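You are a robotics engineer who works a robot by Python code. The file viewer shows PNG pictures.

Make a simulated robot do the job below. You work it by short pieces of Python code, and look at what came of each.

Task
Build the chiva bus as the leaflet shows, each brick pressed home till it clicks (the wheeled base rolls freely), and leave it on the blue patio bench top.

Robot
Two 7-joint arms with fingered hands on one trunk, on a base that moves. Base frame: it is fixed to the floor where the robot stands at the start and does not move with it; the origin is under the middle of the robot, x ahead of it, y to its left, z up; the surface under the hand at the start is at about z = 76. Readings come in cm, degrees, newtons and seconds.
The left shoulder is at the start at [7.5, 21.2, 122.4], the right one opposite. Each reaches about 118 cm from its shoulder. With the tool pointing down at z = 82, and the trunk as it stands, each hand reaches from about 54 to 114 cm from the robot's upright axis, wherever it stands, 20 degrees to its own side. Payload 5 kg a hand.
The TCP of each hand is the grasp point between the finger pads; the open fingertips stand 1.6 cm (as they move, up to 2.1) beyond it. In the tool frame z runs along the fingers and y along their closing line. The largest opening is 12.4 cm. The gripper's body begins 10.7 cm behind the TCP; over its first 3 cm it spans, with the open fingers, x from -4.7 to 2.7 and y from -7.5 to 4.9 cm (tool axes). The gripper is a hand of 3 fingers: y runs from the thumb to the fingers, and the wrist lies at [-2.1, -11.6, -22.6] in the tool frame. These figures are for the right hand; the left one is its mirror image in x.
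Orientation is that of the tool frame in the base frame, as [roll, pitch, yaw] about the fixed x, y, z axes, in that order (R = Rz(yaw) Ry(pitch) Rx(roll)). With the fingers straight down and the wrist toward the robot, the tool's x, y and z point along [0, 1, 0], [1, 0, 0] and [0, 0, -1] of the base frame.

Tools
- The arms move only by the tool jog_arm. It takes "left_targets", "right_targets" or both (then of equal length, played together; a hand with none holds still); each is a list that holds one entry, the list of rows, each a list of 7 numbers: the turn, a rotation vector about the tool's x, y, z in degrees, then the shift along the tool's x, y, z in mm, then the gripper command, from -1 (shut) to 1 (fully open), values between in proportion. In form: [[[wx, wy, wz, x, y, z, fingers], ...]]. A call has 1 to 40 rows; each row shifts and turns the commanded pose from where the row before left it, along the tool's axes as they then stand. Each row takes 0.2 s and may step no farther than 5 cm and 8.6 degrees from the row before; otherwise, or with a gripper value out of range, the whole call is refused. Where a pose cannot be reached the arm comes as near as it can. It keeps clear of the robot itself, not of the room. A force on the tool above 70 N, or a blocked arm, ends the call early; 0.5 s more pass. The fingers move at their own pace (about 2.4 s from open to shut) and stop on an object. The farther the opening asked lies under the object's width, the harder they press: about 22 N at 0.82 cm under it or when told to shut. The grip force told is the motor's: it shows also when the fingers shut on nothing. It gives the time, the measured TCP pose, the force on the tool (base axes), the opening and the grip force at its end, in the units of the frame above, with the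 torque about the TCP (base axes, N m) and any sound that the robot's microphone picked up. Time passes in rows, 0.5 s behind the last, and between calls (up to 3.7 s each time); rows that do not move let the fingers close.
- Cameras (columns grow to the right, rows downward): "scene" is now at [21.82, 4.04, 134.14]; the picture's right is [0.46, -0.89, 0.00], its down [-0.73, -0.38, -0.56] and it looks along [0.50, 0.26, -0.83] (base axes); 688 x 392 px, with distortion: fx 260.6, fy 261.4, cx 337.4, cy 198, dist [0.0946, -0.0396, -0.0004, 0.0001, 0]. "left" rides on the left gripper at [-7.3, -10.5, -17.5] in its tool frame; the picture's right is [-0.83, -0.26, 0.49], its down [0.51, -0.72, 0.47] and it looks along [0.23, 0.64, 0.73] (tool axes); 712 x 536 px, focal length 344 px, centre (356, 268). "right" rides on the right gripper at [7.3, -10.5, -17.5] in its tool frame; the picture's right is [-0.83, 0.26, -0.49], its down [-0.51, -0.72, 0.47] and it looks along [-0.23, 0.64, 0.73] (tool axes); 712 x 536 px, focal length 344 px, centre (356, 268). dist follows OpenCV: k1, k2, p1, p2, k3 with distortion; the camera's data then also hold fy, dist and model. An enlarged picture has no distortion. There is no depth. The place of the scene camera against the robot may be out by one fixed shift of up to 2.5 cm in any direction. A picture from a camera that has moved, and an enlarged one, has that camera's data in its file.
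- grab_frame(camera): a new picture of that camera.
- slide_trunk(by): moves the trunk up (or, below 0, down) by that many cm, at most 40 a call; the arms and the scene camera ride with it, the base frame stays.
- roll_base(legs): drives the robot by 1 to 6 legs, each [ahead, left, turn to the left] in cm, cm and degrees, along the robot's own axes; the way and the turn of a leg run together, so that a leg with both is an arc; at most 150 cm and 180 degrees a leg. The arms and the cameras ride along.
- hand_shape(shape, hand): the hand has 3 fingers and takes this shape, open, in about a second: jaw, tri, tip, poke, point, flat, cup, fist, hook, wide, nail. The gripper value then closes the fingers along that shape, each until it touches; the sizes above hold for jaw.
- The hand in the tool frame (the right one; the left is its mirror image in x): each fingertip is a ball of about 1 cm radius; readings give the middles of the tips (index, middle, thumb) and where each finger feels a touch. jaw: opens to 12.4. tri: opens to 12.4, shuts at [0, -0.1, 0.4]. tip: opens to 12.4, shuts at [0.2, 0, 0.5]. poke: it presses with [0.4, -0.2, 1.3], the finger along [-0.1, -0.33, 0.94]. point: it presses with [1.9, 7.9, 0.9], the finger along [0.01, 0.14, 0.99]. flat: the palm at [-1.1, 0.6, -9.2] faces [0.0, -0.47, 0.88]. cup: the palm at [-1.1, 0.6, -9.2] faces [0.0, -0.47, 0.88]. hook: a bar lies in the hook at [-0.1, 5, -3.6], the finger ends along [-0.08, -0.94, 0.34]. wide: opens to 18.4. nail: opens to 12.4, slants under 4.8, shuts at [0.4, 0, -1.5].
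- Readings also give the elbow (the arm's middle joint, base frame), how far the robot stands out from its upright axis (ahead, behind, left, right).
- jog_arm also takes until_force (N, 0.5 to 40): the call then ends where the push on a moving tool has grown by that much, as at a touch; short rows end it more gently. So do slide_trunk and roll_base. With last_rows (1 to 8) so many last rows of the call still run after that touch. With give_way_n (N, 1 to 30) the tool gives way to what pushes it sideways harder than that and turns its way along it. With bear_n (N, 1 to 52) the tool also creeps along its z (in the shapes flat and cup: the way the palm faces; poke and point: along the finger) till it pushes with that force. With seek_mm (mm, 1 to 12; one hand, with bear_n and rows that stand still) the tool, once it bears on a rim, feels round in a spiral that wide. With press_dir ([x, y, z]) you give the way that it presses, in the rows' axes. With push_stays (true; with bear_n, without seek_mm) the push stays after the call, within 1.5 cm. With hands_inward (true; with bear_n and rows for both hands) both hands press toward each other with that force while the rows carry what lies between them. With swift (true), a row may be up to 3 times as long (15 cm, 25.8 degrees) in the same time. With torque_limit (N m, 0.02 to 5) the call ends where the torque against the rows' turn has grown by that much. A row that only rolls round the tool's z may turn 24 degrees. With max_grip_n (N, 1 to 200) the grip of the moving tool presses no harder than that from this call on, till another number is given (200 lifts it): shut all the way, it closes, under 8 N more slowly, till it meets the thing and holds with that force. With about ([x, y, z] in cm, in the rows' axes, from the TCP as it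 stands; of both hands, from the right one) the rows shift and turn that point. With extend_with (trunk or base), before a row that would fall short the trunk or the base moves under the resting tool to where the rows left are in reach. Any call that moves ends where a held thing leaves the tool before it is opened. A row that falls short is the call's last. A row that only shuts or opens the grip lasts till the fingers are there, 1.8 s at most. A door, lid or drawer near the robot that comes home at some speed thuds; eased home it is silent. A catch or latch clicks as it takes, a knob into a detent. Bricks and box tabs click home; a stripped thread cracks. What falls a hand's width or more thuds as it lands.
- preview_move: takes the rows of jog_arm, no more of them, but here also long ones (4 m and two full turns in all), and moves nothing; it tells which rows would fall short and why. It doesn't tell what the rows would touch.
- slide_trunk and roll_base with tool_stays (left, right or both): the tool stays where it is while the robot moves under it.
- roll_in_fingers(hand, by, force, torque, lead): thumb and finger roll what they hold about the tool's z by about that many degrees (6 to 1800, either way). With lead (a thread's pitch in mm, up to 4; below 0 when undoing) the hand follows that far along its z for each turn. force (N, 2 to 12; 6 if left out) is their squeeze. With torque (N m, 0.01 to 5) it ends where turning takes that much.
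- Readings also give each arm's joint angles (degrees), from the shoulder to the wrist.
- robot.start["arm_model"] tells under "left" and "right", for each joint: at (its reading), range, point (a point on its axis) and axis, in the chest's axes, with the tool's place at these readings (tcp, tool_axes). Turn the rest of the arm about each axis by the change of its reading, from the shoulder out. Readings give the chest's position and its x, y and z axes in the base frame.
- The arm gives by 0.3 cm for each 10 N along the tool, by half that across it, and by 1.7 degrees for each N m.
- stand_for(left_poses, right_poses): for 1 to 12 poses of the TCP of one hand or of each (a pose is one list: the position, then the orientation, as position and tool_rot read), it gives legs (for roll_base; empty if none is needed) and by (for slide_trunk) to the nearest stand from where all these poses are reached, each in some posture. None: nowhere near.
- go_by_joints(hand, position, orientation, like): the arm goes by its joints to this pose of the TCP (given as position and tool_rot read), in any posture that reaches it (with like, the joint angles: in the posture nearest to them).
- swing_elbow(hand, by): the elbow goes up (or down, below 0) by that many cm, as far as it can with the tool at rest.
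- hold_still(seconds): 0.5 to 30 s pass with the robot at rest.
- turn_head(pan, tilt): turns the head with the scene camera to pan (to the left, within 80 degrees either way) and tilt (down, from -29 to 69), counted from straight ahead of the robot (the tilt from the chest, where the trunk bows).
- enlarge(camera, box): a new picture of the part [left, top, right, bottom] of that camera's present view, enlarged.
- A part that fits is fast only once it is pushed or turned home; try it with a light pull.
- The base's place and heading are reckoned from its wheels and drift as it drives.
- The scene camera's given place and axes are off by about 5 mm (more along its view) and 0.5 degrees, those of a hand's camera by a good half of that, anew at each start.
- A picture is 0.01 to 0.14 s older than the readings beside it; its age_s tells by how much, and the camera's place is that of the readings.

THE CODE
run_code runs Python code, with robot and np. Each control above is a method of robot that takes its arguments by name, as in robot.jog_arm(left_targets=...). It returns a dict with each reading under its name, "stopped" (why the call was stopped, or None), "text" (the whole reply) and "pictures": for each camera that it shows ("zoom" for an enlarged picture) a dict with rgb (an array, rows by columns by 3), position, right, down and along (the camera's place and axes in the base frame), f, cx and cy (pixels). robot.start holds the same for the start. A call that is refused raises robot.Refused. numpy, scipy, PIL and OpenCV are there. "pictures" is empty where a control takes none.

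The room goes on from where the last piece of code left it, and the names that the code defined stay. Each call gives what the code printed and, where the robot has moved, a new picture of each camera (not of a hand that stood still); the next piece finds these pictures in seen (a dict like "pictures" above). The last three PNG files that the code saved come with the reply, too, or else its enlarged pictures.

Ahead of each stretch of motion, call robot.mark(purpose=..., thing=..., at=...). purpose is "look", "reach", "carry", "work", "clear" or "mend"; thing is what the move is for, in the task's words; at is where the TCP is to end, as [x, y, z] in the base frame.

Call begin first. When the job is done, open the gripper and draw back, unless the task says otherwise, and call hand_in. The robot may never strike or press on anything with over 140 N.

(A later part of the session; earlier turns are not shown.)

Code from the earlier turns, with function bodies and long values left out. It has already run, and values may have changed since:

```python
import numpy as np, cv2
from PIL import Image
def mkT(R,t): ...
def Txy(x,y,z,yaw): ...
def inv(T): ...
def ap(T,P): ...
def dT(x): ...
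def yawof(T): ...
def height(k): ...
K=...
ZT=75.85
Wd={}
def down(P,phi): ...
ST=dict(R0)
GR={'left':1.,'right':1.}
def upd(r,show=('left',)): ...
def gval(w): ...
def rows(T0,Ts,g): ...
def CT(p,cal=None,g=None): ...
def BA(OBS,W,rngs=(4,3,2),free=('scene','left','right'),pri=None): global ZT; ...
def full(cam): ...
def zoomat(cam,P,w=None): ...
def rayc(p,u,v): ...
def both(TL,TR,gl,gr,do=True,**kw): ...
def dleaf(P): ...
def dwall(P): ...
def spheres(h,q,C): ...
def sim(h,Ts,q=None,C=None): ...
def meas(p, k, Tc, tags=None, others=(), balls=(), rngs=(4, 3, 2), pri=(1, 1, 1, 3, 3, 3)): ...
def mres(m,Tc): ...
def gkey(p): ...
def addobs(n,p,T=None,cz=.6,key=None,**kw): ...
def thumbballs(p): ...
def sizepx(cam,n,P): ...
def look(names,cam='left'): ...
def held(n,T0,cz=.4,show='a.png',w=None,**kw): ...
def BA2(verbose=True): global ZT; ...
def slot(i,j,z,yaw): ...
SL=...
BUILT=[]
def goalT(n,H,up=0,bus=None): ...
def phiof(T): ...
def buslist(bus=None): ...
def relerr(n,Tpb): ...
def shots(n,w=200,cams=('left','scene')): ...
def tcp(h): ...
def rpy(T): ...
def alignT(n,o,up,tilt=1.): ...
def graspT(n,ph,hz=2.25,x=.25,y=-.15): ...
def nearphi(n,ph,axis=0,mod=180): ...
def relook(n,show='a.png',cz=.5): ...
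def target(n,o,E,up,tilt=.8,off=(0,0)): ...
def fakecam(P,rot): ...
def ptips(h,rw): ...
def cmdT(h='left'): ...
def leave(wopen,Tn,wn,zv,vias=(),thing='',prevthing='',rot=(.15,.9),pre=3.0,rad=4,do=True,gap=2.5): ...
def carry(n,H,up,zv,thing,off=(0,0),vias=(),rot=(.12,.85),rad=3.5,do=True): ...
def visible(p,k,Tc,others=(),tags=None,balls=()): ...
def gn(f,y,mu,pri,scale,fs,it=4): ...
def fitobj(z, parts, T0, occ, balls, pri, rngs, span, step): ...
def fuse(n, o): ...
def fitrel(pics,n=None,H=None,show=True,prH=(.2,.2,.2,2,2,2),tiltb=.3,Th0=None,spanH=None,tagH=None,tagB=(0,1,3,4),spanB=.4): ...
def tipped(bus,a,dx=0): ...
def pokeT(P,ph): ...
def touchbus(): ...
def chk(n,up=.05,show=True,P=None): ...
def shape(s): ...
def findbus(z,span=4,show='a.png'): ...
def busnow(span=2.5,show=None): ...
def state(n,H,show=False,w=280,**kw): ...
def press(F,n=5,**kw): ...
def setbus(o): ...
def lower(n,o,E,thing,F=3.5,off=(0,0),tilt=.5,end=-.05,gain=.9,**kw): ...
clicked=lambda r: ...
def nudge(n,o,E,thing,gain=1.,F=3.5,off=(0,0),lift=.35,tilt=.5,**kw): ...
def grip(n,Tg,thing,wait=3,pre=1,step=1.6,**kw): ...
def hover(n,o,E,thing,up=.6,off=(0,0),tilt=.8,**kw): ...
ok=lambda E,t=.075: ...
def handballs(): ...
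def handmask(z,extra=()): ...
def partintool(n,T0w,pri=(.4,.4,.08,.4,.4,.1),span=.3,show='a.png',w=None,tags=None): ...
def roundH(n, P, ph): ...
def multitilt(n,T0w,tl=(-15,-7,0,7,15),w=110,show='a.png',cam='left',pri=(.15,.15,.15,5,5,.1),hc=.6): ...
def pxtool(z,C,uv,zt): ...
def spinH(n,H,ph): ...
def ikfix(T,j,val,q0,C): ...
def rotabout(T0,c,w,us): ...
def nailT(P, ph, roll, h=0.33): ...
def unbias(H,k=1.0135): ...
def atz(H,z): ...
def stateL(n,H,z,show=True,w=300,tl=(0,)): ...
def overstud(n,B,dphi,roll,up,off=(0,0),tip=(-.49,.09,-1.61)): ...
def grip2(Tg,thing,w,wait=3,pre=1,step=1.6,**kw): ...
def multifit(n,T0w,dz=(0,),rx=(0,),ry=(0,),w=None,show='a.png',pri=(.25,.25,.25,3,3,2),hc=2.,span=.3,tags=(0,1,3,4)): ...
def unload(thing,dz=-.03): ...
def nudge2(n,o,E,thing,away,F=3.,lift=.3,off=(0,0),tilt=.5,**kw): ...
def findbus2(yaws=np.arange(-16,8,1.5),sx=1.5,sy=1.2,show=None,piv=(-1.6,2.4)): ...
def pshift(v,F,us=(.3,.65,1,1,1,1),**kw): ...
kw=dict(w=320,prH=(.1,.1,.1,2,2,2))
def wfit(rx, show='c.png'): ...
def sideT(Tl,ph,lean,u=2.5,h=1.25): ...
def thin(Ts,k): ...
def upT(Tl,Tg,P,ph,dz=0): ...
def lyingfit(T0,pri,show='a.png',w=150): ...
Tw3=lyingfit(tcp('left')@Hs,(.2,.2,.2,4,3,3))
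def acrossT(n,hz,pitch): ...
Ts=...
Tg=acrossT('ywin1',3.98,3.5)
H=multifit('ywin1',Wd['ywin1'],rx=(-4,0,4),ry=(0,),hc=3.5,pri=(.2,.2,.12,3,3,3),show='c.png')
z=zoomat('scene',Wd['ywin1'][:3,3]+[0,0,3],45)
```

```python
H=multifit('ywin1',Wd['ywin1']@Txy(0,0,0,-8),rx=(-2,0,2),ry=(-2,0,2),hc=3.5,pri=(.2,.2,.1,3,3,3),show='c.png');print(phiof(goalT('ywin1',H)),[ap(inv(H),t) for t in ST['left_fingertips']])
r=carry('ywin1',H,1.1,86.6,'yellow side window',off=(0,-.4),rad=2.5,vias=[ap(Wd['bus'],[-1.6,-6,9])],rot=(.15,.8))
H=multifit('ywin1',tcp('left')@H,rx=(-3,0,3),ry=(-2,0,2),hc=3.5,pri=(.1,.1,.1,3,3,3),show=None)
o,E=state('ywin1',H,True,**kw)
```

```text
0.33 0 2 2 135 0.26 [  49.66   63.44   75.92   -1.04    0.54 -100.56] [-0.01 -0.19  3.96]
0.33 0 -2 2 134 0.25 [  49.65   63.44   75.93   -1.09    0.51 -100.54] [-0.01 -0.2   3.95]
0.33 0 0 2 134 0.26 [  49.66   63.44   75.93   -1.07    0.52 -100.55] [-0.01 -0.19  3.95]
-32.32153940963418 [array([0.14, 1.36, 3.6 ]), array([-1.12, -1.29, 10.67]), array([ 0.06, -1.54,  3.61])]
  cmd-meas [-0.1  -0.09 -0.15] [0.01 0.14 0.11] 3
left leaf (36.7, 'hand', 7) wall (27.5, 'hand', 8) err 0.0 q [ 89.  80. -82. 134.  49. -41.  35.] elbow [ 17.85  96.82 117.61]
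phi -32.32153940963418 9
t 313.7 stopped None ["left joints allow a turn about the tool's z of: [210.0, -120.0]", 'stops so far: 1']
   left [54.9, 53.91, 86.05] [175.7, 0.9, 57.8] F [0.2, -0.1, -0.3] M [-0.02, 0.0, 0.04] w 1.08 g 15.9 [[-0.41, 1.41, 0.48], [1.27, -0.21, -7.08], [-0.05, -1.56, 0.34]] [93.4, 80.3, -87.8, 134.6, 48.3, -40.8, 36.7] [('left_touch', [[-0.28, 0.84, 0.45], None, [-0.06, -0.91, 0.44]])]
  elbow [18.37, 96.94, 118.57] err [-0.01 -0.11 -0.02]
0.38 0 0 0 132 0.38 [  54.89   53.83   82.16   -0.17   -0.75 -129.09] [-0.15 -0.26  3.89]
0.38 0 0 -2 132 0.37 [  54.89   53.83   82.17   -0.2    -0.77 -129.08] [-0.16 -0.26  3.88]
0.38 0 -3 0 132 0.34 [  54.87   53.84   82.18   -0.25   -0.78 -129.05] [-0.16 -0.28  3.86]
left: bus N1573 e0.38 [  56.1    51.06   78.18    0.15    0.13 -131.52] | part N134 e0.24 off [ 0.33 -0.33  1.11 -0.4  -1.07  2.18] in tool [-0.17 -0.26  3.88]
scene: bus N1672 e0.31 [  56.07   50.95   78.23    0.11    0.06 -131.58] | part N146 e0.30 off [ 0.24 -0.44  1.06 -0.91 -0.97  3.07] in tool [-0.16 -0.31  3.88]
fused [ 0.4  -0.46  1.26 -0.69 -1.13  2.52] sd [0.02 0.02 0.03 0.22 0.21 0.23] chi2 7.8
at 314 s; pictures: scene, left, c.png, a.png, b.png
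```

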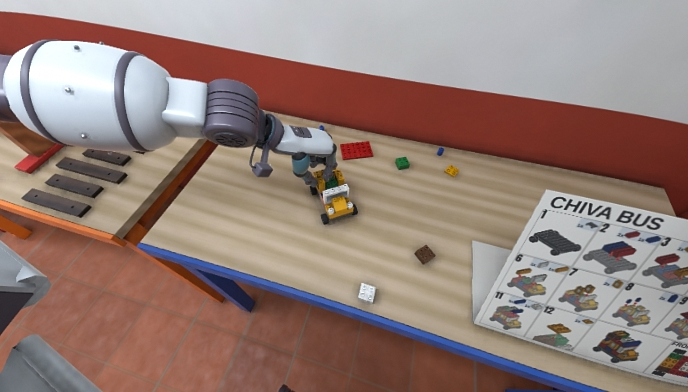

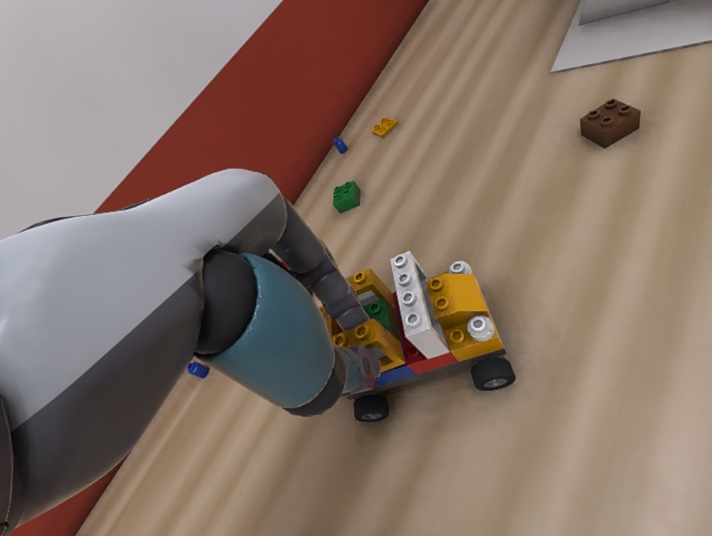

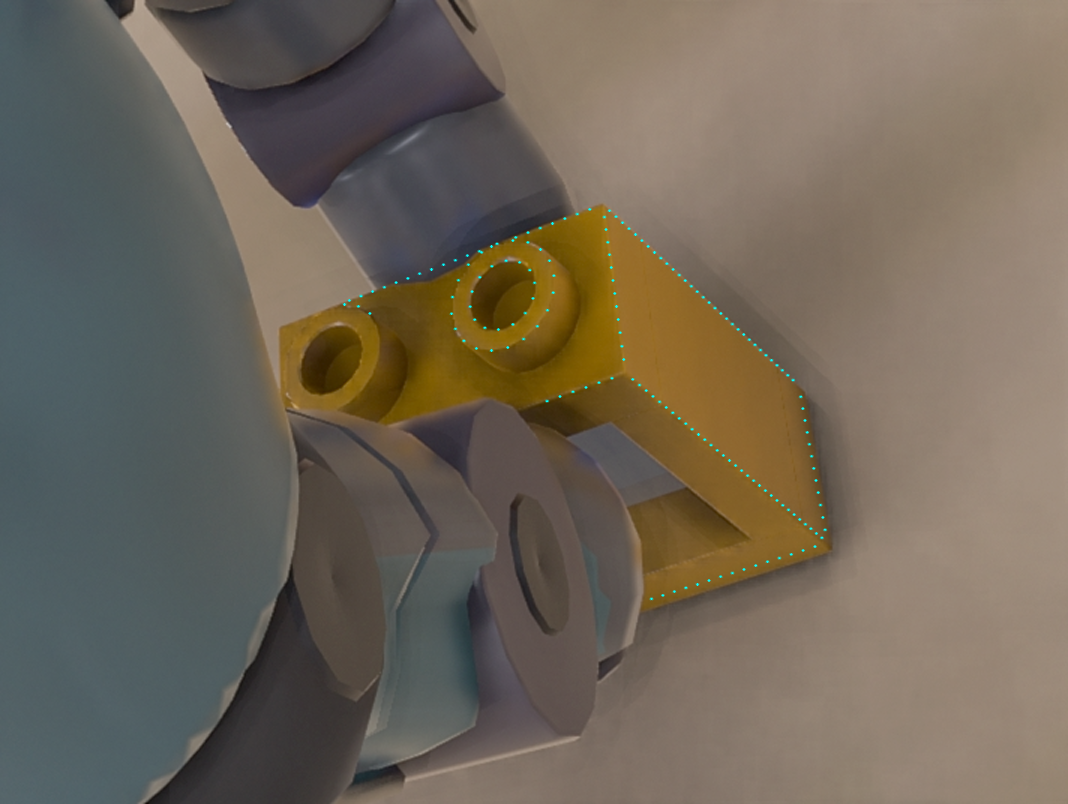

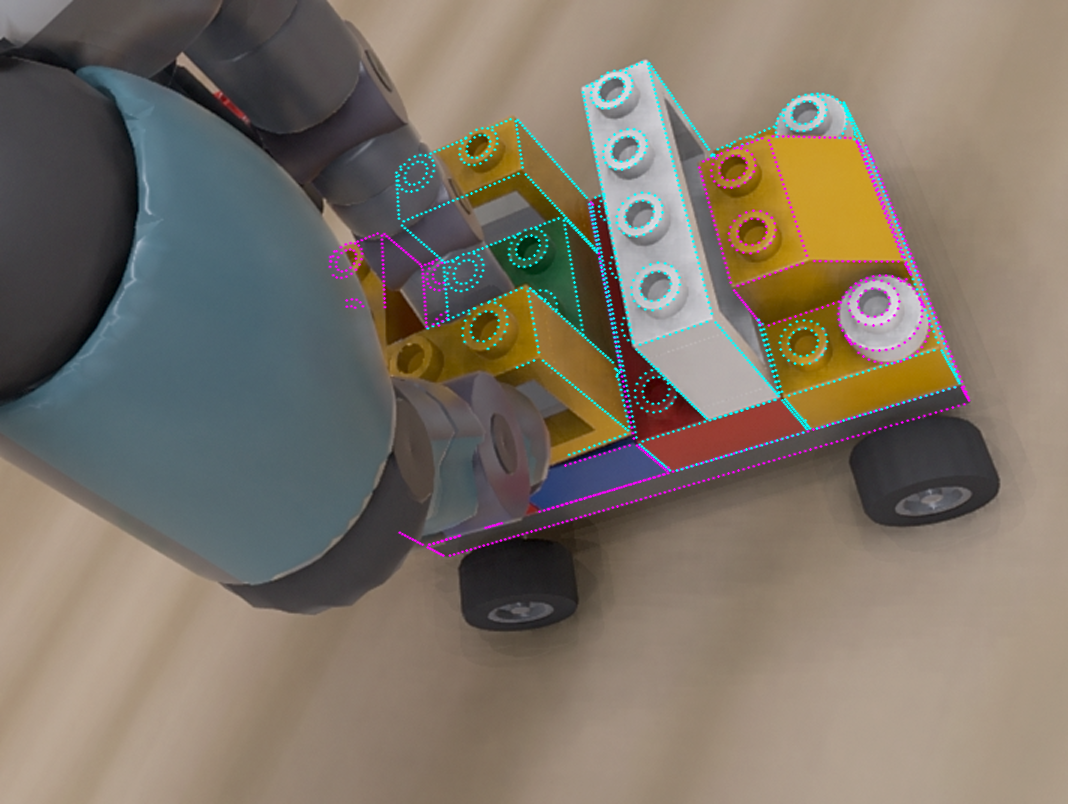

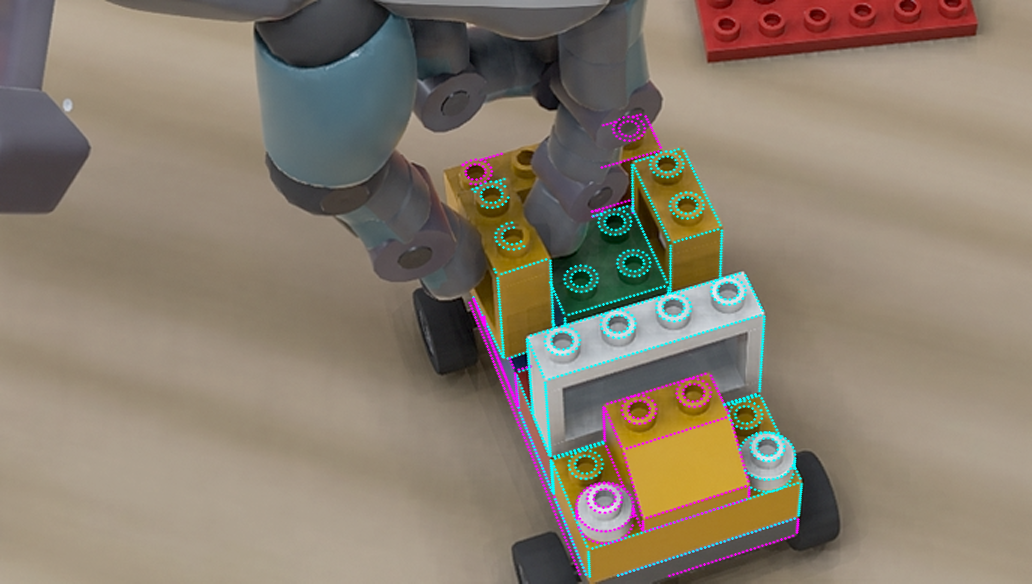

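```python
o,E=hover('ywin1',o,E,'yellow side window',up=.68,off=(0,-.1),**kw)
o,E=lower('ywin1',o,E,'yellow side window',F=3.0,off=(0,-.015),show=True,**kw)
print(touchbus(),[ap(inv(o[0]['bus'])@tcp('left'),t) for t in ST['left_fingertips']])
B=o[0]['bus'];z=zoomat('left',ap(B,[-.5,-2.8,3.5]),80);Image.fromarray(z['rgb']).save('c.png')
```

```text
t 314.8 stopped None ["left joints allow a turn about the tool's z of: [210.0, -130.0]", 'stops so far: 1']
   left [55.48, 54.13, 85.61] [175.2, -0.1, 55.2] F [0.1, 0.1, -0.7] M [-0.02, -0.01, -0.01] w 1.17 g 15.9 [[-0.28, 1.51, 0.48], [1.27, -0.21, -7.08], [-0.25, -1.64, 0.3]] [93.2, 80.0, -88.1, 133.4, 49.2, -39.0, 32.9] [('left_touch', [[-0.28, 0.83, 0.38], None, [-0.15, -0.87, 0.36]])]
left: bus N1613 e0.37 [  56.08   50.89   78.17    0.19    0.16 -131.53] | part N100 e0.30 off [-0.19  0.17  0.58  1.82  0.45 -0.17] in tool [-0.17 -0.08  3.88]
scene: bus N1657 e0.31 [  56.09   50.98   78.2     0.07    0.04 -131.56] | part N143 e0.40 off [-0.18  0.1   0.52  1.75 -0.47  1.02] in tool [-0.08 -0.18  3.89]
fused [-0.15  0.1   0.67  2.03  0.46  0.53] sd [0.02 0.02 0.03 0.23 0.25 0.29] chi2 11.9
t 316.5 stopped stopped in row 6 (left hand): the force on the tool changed by as much as was asked; the commanded pose now lies on the row's line, as far along as the tool got ["left joints allow a turn about the tool's z of: [210.0, -130.0]", 'stops so far: 1', "stopped in row 6 (left hand): the force on the tool changed by as much as was asked; the commanded pose now lies on the row's line, as far along as the tool got"]
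   left [55.38, 54.12, 85.25] [175.9, 0.2, 54.8] F [-0.3, 0.3, 0.8] M [0.0, 0.01, 0.01] w 1.0 g 16.4 [[-0.28, 1.51, 0.48], [1.27, -0.21, -7.08], [-0.13, -1.56, 0.42]] [93.1, 79.7, -88.0, 133.0, 50.4, -39.3, 31.7] [('left_touch', [[-0.28, 0.73, 0.48], None, [-0.09, -0.81, 0.41]])]
left: bus N1591 e0.38 [  56.13   51.06   78.19    0.15    0.08 -131.42] | part N133 e0.28 off [-0.05  0.04  0.3   3.3   1.81  4.2 ] in tool [-0.09 -0.14  3.85]
scene: bus N1655 e0.31 [  56.11   51.01   78.24    0.08    0.05 -131.51] | part N149 e0.23 off [-0.12 -0.04  0.31  2.97  2.48  4.39] in tool [-0.07 -0.19  3.8 ]
fused [ 0.01 -0.05  0.39  2.94  1.68  4.29] sd [0.02 0.02 0.03 0.23 0.21 0.23] chi2 6.0
[array([-1.69, -1.81,  6.67]), None, array([-1.71, -3.36,  6.62])] [array([-1.62, -0.94,  6.67]), array([-2.94, -3.35, 14.08]), array([-1.44, -4.01,  6.51])]
at 316 s; pictures: scene, left, a.png, b.png, c.png
```

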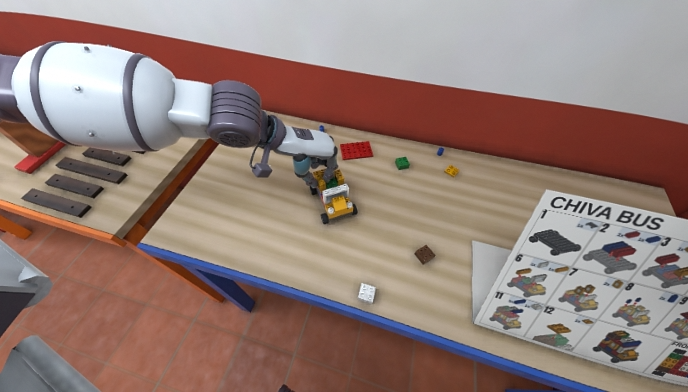

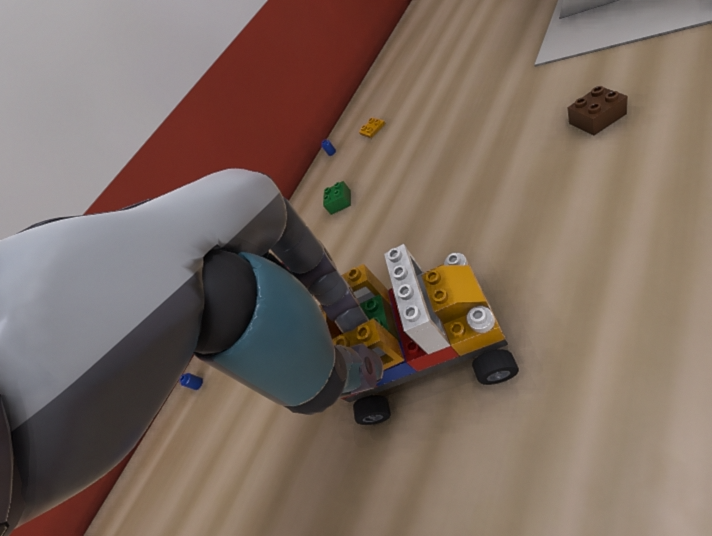

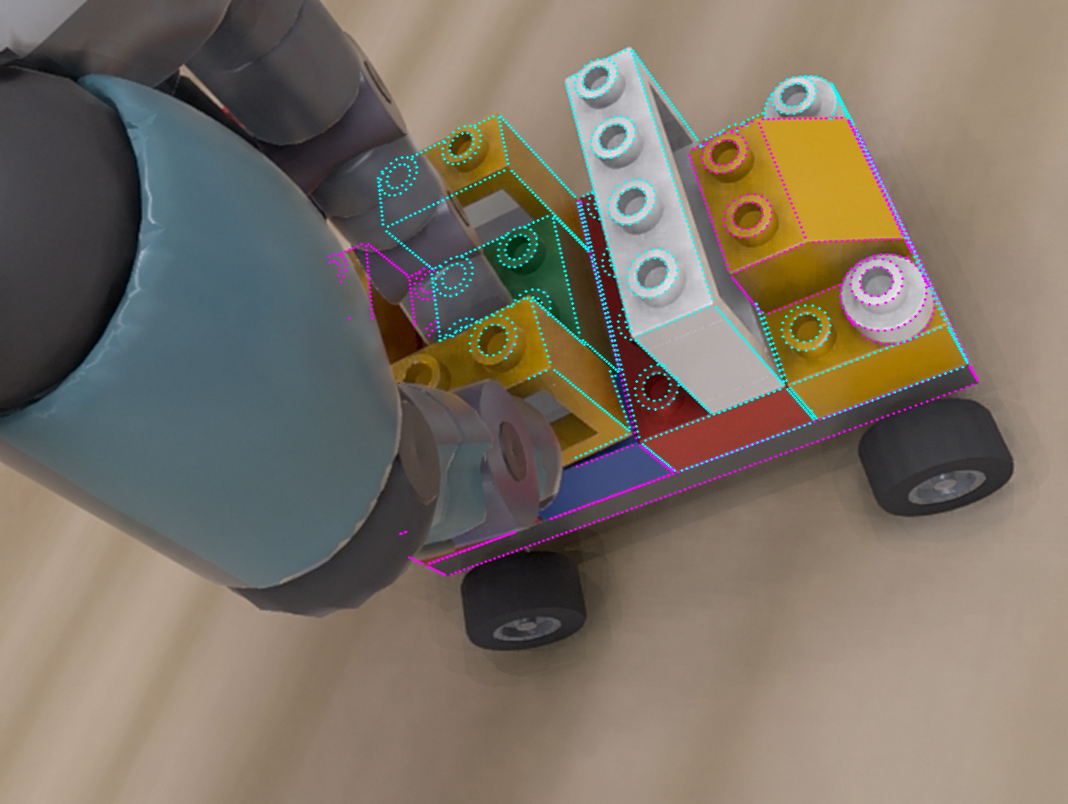

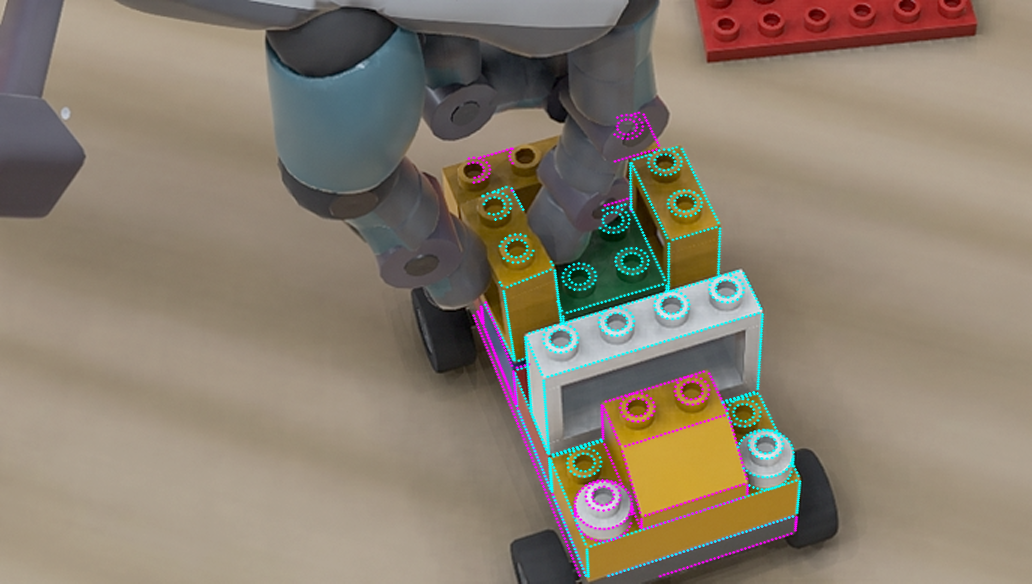

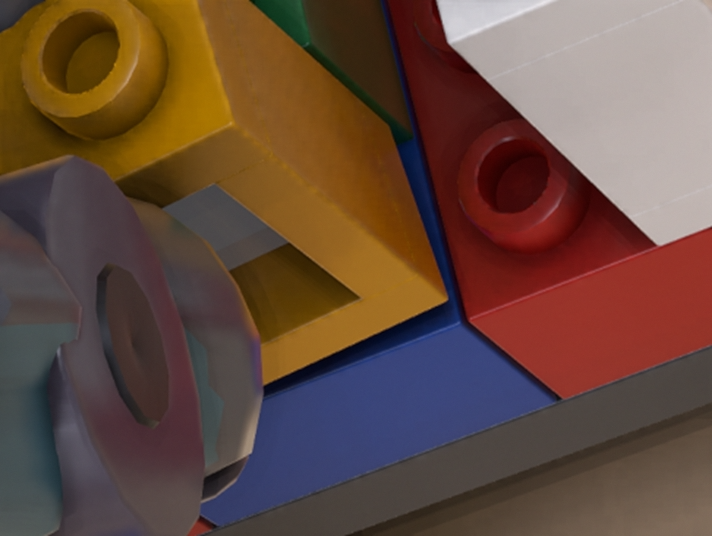

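```python
import inspect
n='ywin1'
print(SL['ywin1'][:3,3],SL['ywin2'][:3,3],K['ywin1'],BUILT)
print(rpy(tcp('left')),tcp('left')[:3,3],ST['left_force'],ST['left_gripper_width'])
o,E=state(n,o[0]['H'],True,**kw)
print(E)
```

```text
[-1.6  -2.4   2.88] [-1.6   2.4   2.88] ('w', 2, 1) ['red24b', 'blue24', 'yel24', 'red24a', 'green1', 'slope', 'wr1', 'wr2', 'wwin', 'yel14', 'ywin2']
[ 55.39  54.02  85.22 175.85   0.11  54.74] [55.39 54.02 85.22] [-0.3, 0.3, 0.8] 1.0
left: bus N1592 e0.38 [  56.13   51.07   78.19    0.15    0.09 -131.42] | part N132 e0.25 off [-0.04  0.02  0.33  3.34  1.9   4.33] in tool [-0.1  -0.16  3.82]
scene: bus N1655 e0.31 [  56.11   51.01   78.24    0.08    0.05 -131.51] | part N147 e0.23 off [-0.1  -0.04  0.33  2.97  2.41  4.38] in tool [-0.09 -0.2   3.78]
fused [ 0.   -0.05  0.39  2.94  1.76  4.34] sd [0.02 0.02 0.03 0.23 0.2  0.23] chi2 4.9
[ 0.   -0.05  0.39  2.94  1.76  4.34]
at 316 s; pictures: a.png, b.png
```

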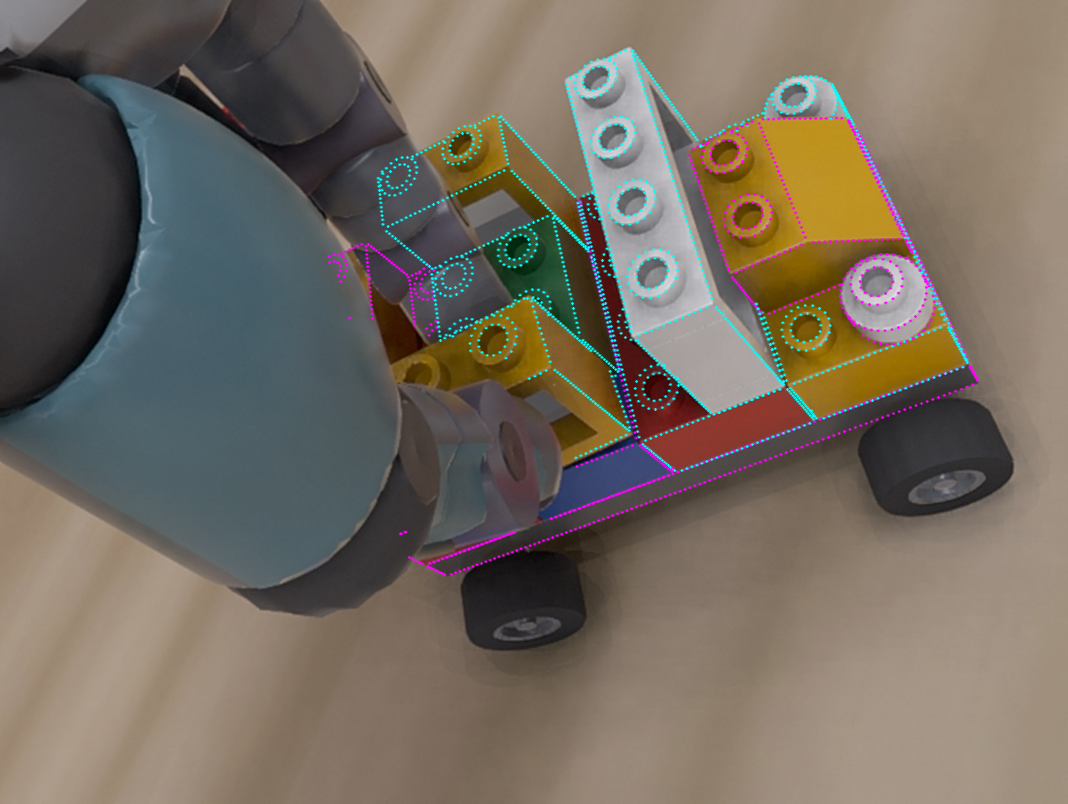

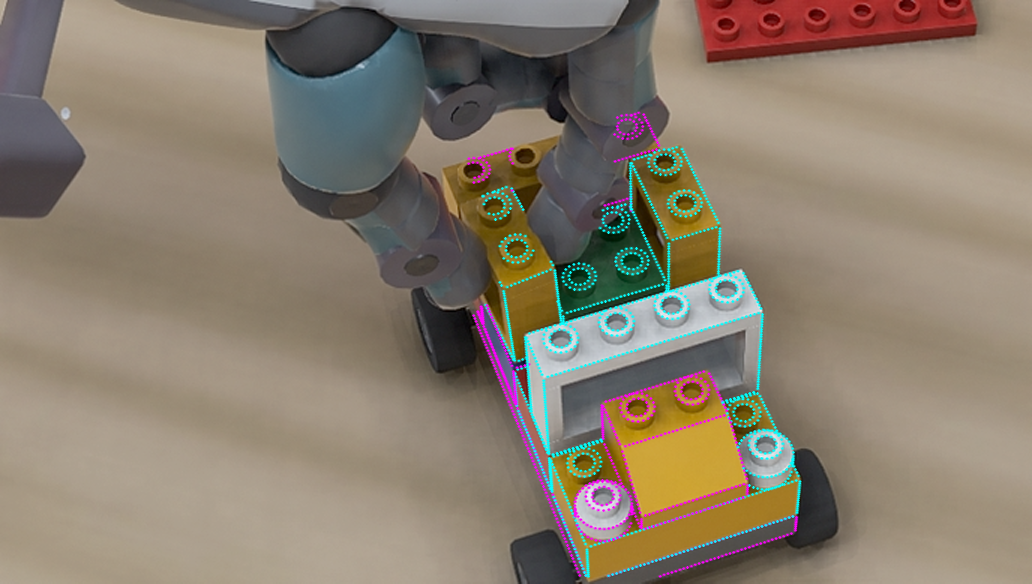

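```python
E2=E.copy();E2[5]=E[5]/.7*.95
o,E=nudge2(n,o,E2,'yellow side window',(0,-.12),F=3.,lift=.3,off=(0,-.02),tilt=.85,show=True,**kw)
print(E,ST['left_force'],ST['left_gripper_width'])
```

```text
t 318.8 stopped stopped in row 9 (left hand): the force on the tool changed by as much as was asked; the commanded pose now lies on the row's line, as far along as the tool got ["left joints allow a turn about the tool's z of: [200.0, -130.0]", 'stops so far: 1', "stopped in row 9 (left hand): the force on the tool changed by as much as was asked; the commanded pose now lies on the row's line, as far along as the tool got"]
   left [55.64, 53.99, 85.05] [178.6, 1.3, 50.4] F [0.4, -1.2, 0.1] M [-0.01, 0.01, -0.01] w 1.0 g 16.2 [[-0.28, 1.51, 0.48], [1.27, -0.21, -7.08], [-0.13, -1.56, 0.42]] [94.8, 78.3, -88.0, 130.6, 60.6, -40.5, 21.4] [('left_touch', [[-0.28, 0.68, 0.53], None, [-0.11, -0.73, 0.37]])]
left: bus N1523 e0.37 [  56.19   51.2    78.22    0.19    0.13 -131.32] | part N130 e0.22 off [-0.04  0.11  0.23  0.89 -0.22 -0.36] in tool [-0.11 -0.14  3.83]
scene: bus N1606 e0.30 [  56.1    51.     78.23    0.09    0.05 -131.49] | part N143 e0.19 off [-0.15  0.03  0.16  0.23  0.29  0.19] in tool [-0.21 -0.15  3.88]
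fused [ 0.    0.02  0.29  0.34 -0.38 -0.16] sd [0.02 0.02 0.03 0.23 0.2  0.24] chi2 7.9
[ 0.    0.02  0.29  0.34 -0.38 -0.16] [0.4, -1.2, 0.1] 1.0
at 319 s; pictures: scene, left, a.png, b.png
```

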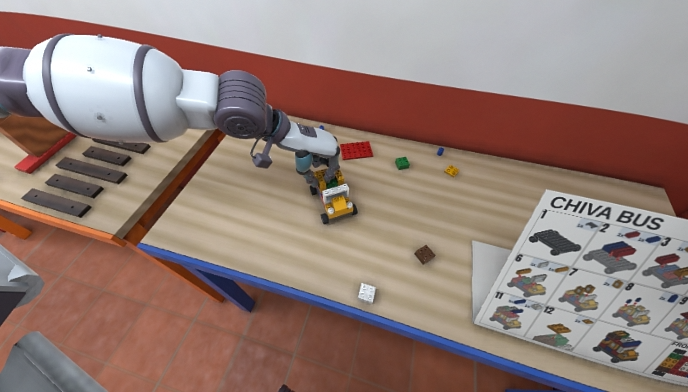

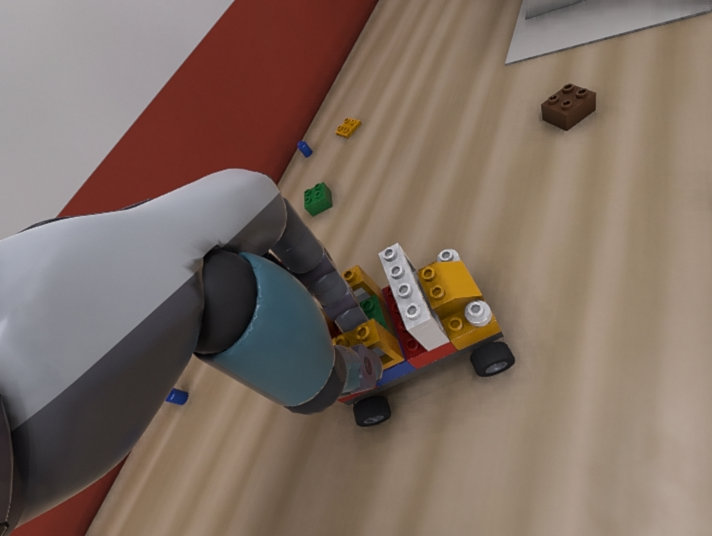

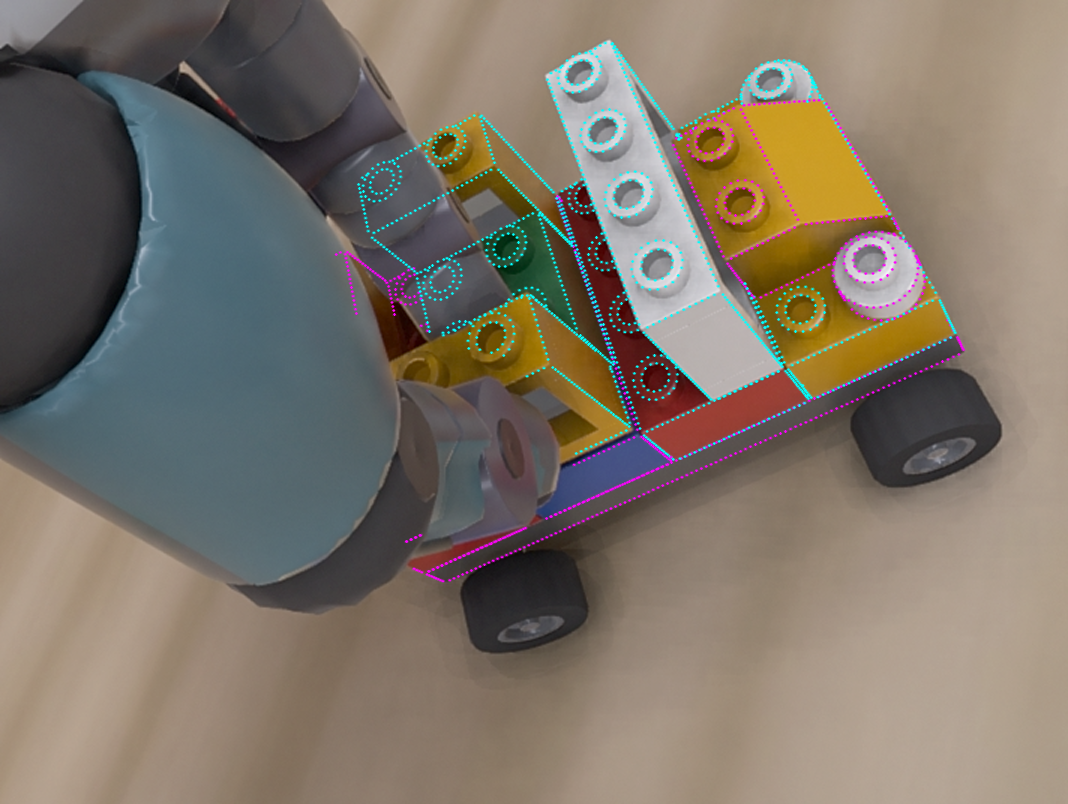

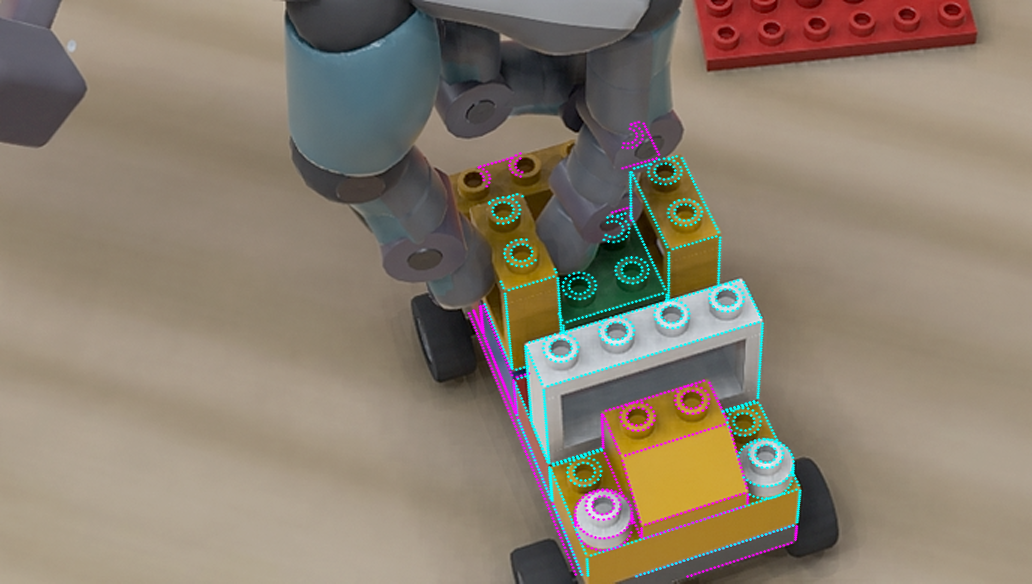

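```python
robot.mark(purpose='work',thing='yellow side window',at=[float(a) for a in tcp('left')[:3,3]-[0,0,.3]])
r=press(10,5);print(clicked(r),r['text'][:900])
o,E=state(n,o[0]['H'],True,**kw)
```

```text
t 320.0 stopped None ["left joints allow a turn about the tool's z of: [200.0, -130.0]", 'stops so far: 1']
   left [55.56, 53.93, 85.08] [178.2, 1.3, 50.3] F [-0.1, 0.3, 10.4] M [-0.08, -0.03, -0.01] w 1.02 g 16.1 [[-0.36, 1.27, 0.44], [1.27, -0.21, -7.08], [-0.13, -1.56, 0.42]] [94.5, 78.3, -88.0, 130.5, 60.3, -40.0, 21.4] [('left_touch', [[-0.4, 0.94, 0.79], None, [-0.15, -0.87, 0.39]])]
False time: 320.0
left_position: [55.56, 53.93, 85.08]
left_tool_rot: [178.2, 1.3, 50.3]
left_force: [-0.1, 0.3, 10.4]
left_mean force: [0.05, 0.13, 8.44]
left_torque: [-0.08, -0.03, -0.01]
left_gripper_width: 1.02
left_grip_force: 16.1
left_shape: tip
left_fingertips: [[-0.36, 1.27, 0.44], [1.27, -0.21, -7.08], [-0.13, -1.56, 0.42]]
left_touch: [[-0.4, 0.94, 0.79], -, [-0.15, -0.87, 0.39]]
left_joint angles: [94.5, 78.3, -88.0, 130.5, 60.3, -40.0, 21.4]
left_elbow: [19.71, 96.24, 117.81]
right_position: [55.77, -3.95, 109.0]
right_tool_rot: [180.0, 0.0, 90.2]
right_force: [-0.5, -0.1, -1.0]
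right_mean force: [0.39, 0.01, -0.04]
right_torque: [0.01, -0.02, 0.0]
right_gripper_width: 12.35
right_grip_force: 0.0
right_shape: jaw
right_fingertips: [[0.92, 7.16, 0.41], [-1.59, 7.15, 0.46], [0.03, -7.26, 0.2]]
right_joint angles: [94.4, 83.4, -51.4, 138.1, 69.7, -80.1, 54.2]
right_elbow: [16.68, -39
left: bus N1526 e0.37 [  56.12   51.05   78.35    0.23    0.02 -131.43] | part N131 e0.28 off [-0.06  0.14  0.14  1.25 -0.45 -0.64] in tool [-0.1  -0.11  3.84]
scene: bus N1603 e0.30 [  56.07   50.96   78.22    0.1     0.07 -131.48] | part N129 e0.15 off [-0.07  0.01  0.22  0.76 -0.04  0.26] in tool [-0.19 -0.21  3.88]
fused [-0.01  0.03  0.25  0.93 -0.52 -0.31] sd [0.02 0.02 0.03 0.22 0.2  0.25] chi2 10.0
at 320 s; pictures: scene, a.png, b.png
```

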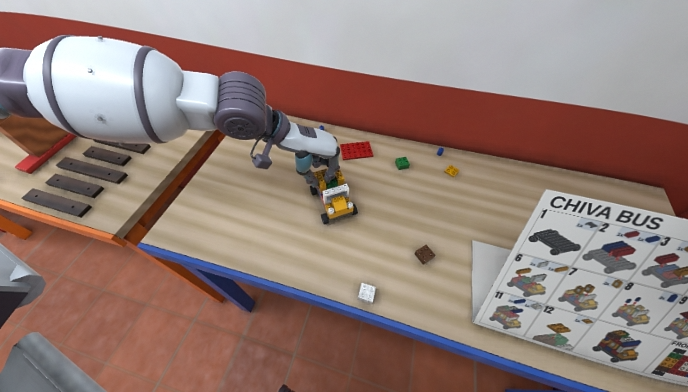

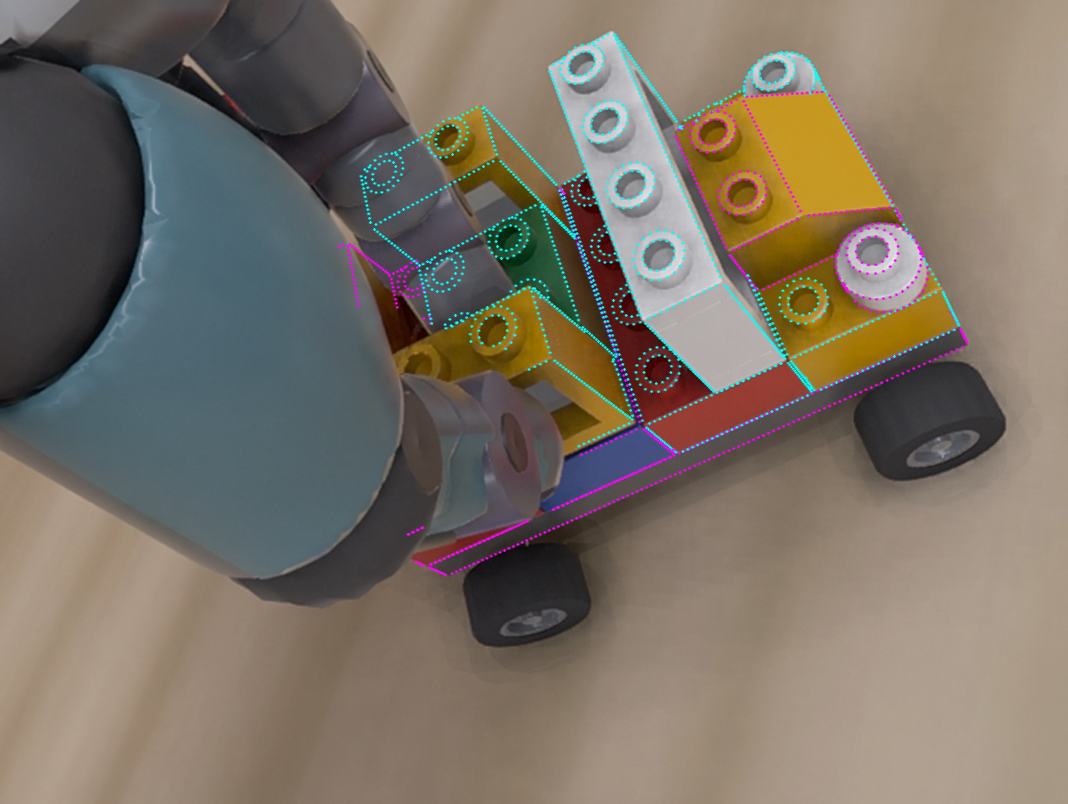

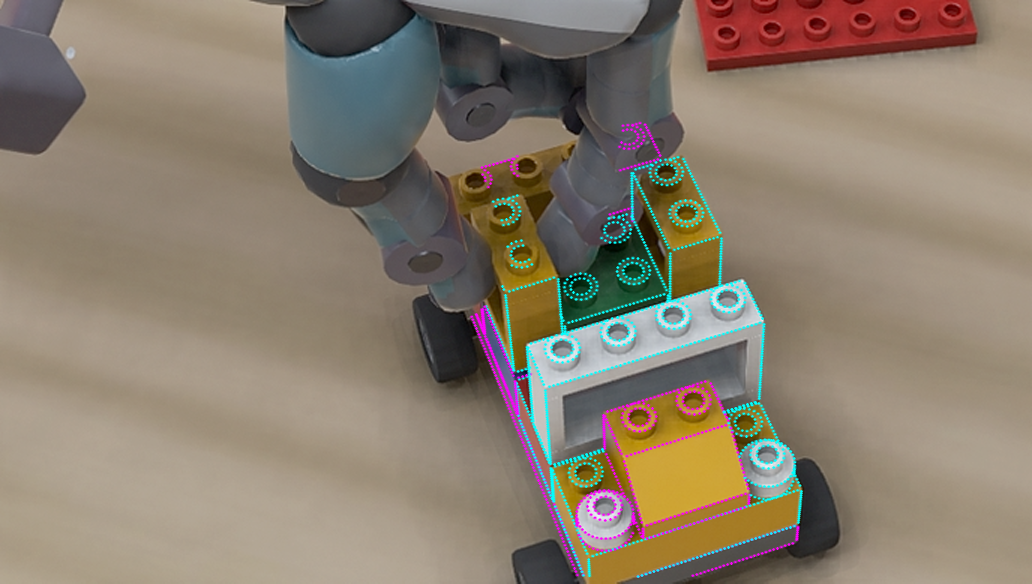

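```python
setbus(o)
Tm=tcp('left');Tc=cmdT();T0=Tc.copy();T0[:3,3]=Tm[:3,3]-[0,0,.03]
Pw=ap(Wd['bus']@SL[n],[0,0,height(K[n])+.25])
R=down([0,0,0],phiof(Tm))[:3,:3]
T2=mkT(R,Pw+[0,0,1.85]-R@np.array([-.2,0,.45]))
T1=T0.copy();T1[2,3]+=1.3
print(Pw,T0[:3,3],T2[:3,3],phiof(Tm))
robot.mark(purpose='reach',thing='yellow side window',at=[float(a) for a in T2[:3,3]-[0,0,.9]])
g=gval(2.0)
rw=rows(Tc,[T0,T0,T1,T2,T2],[-1,g,g,g,-1]);GR['left']=-1.
r=upd(robot.jog_arm(left_targets=[rw],max_grip_n=10))
o2=fitrel(shots(n,320),n,o[0]['H'],Th0=Wd['bus']@Txy(0,0,.25,0)@SL[n],tagH=(0,1,3,4),show=True,prH=(.2,.2,.2,2,2,2));E=fuse(n,o2)
```

```text
cmd-meas [-0.07  0.16 -0.65] [ 0.34  0.18 -0.03] 5
[55.38 53.84 85.1 ] [55.63 53.95 85.17] [55.51 53.99 87.4 ] -39.567630296266366
t 323.1 stopped None ["left joints allow a turn about the tool's z of: [200.0, -130.0]", 'stops so far: 1']
   left [55.5, 53.83, 87.41] [179.8, 0.2, 50.3] F [0.2, 0.3, 0.0] M [0.02, 0.03, 0.0] w 0.0 g 9.9 [[-0.41, 0.63, 0.55], [1.27, -0.5, -5.89], [0.0, -1.0, 0.41]] [96.3, 78.3, -86.1, 132.1, 62.3, -44.7, 21.4] []
left: bus N1784 e0.38 [  56.09   50.91   78.25    0.19    0.12 -132.43] | part N135 e0.18 off [ 0.02 -0.03  0.4   0.07 -0.69  0.17] in tool [-0.22 -0.19  5.93]
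scene: bus N1771 e0.30 [  56.01   50.86   78.22    0.05    0.03 -132.39] | part N137 e0.21 off [-0.06  0.    0.17 -0.4  -2.03  0.32] in tool [-0.23 -0.18  6.19]
fused [ 0.   -0.02  0.37 -0.06 -0.81  0.28] sd [0.02 0.02 0.03 0.23 0.23 0.2 ] chi2 12.6
at 323 s; pictures: scene, left, a.png, b.png
```

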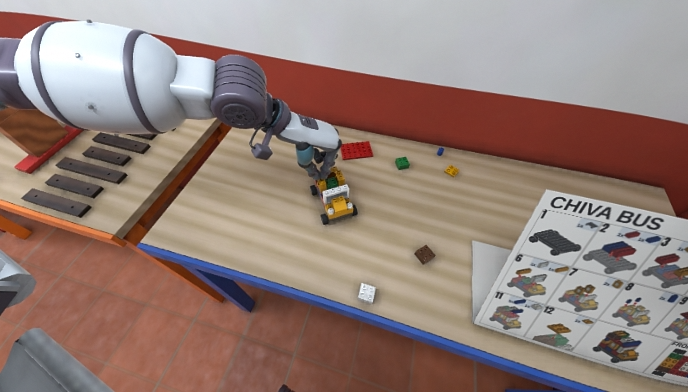

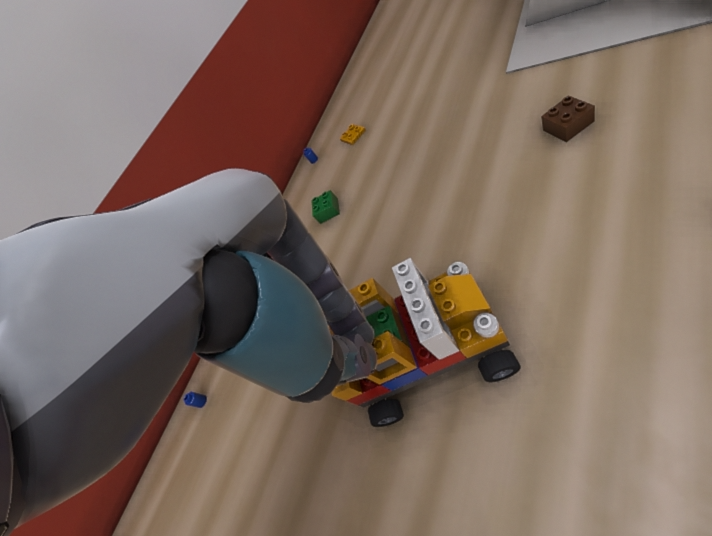

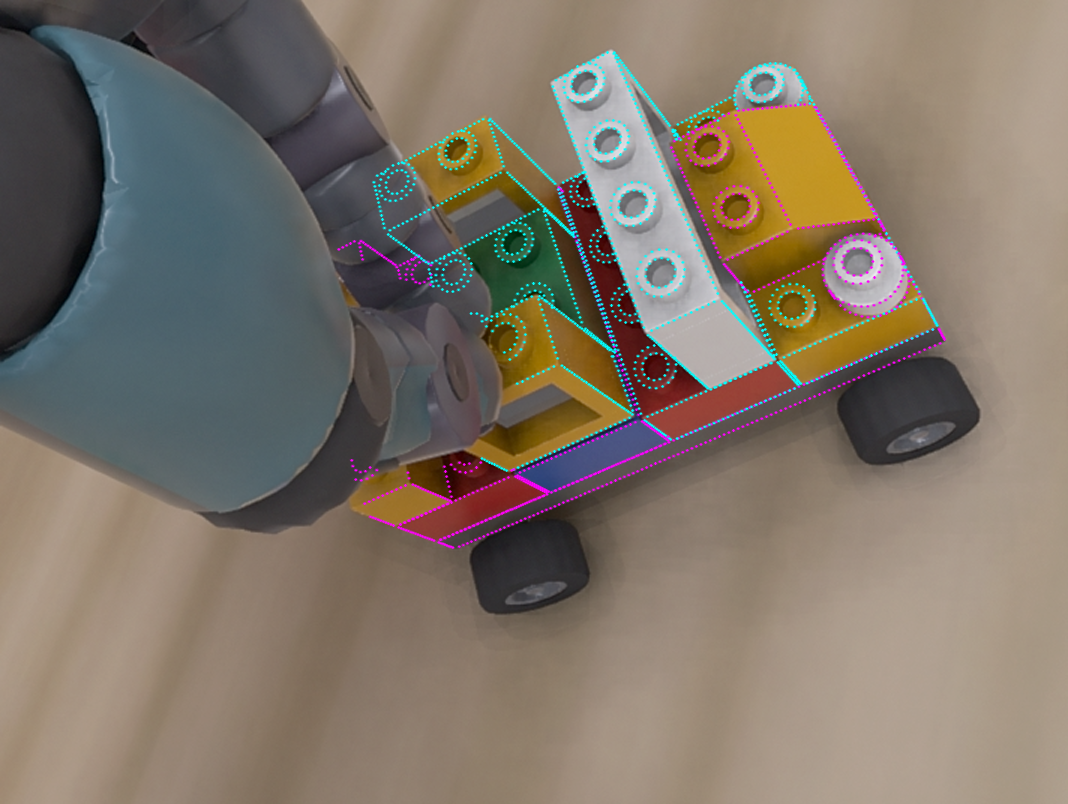

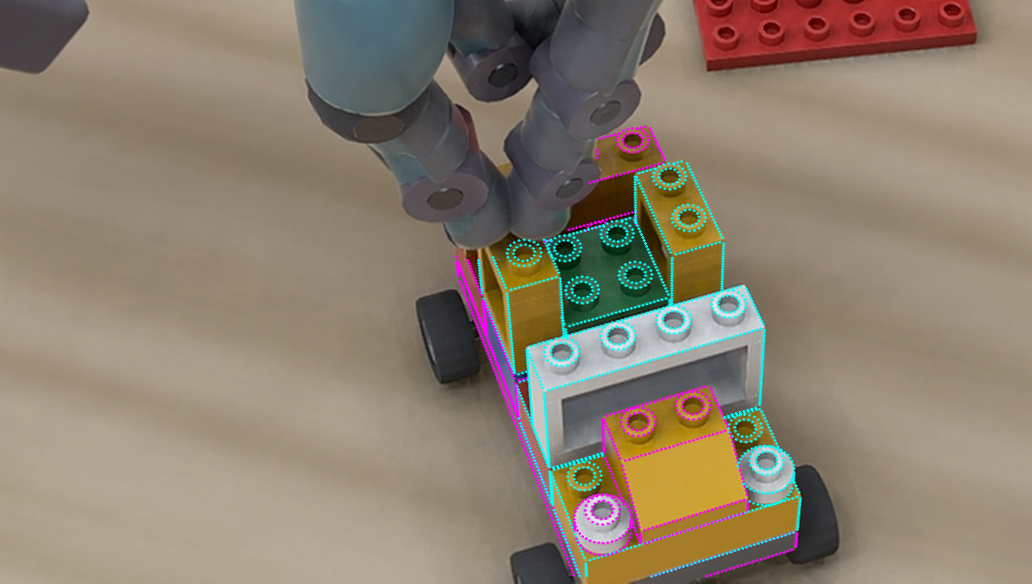

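```python
setbus(o2)
robot.mark(purpose='work',thing='yellow side window',at=[float(a) for a in tcp('left')[:3,3]-[0,0,1.]])
r=press(10,5);print(clicked(r),r.get('left_mean force'))
o2=fitrel(shots(n,320),n,o[0]['H'],Th0=Wd['bus']@Txy(0,0,.1,0)@SL[n],tagH=(0,1,3,4),show=True,prH=(.2,.2,.2,2,2,2));E=fuse(n,o2)
```

```text
t 324.9 stopped None ["left joints allow a turn about the tool's z of: [200.0, -130.0]", 'heard: click', 'stops so far: 1']
   left [55.61, 53.8, 86.46] [179.7, 0.2, 50.3] F [0.0, 0.1, 6.9] M [-0.08, 0.04, -0.01] w 0.0 g 5.1 [[-0.41, 0.46, 0.47], [1.33, -0.31, -6.52], [0.0, -1.0, 0.41]] [95.2, 77.9, -86.3, 131.6, 61.0, -43.8, 21.8] []
True [0.13, 0.15, 3.65]
left: bus N1726 e0.36 [  56.03   50.91   78.31    0.18    0.01 -132.4 ] | part N122 e0.23 off [ 0.04 -0.07 -0.   -1.3  -0.75 -0.19] in tool [-0.26 -0.29  5.38]
scene: bus N1724 e0.30 [  55.98   50.84   78.22    0.05   -0.01 -132.39] | part N106 e0.13 off [ 0.03 -0.01  0.02  0.02 -1.04 -0.04] in tool [-0.33 -0.22  5.44]
fused [ 0.   -0.02  0.09  0.13  0.05 -0.06] sd [0.02 0.01 0.03 0.22 0.23 0.2 ] chi2 14.6
at 325 s; pictures: scene, left, a.png, b.png
```

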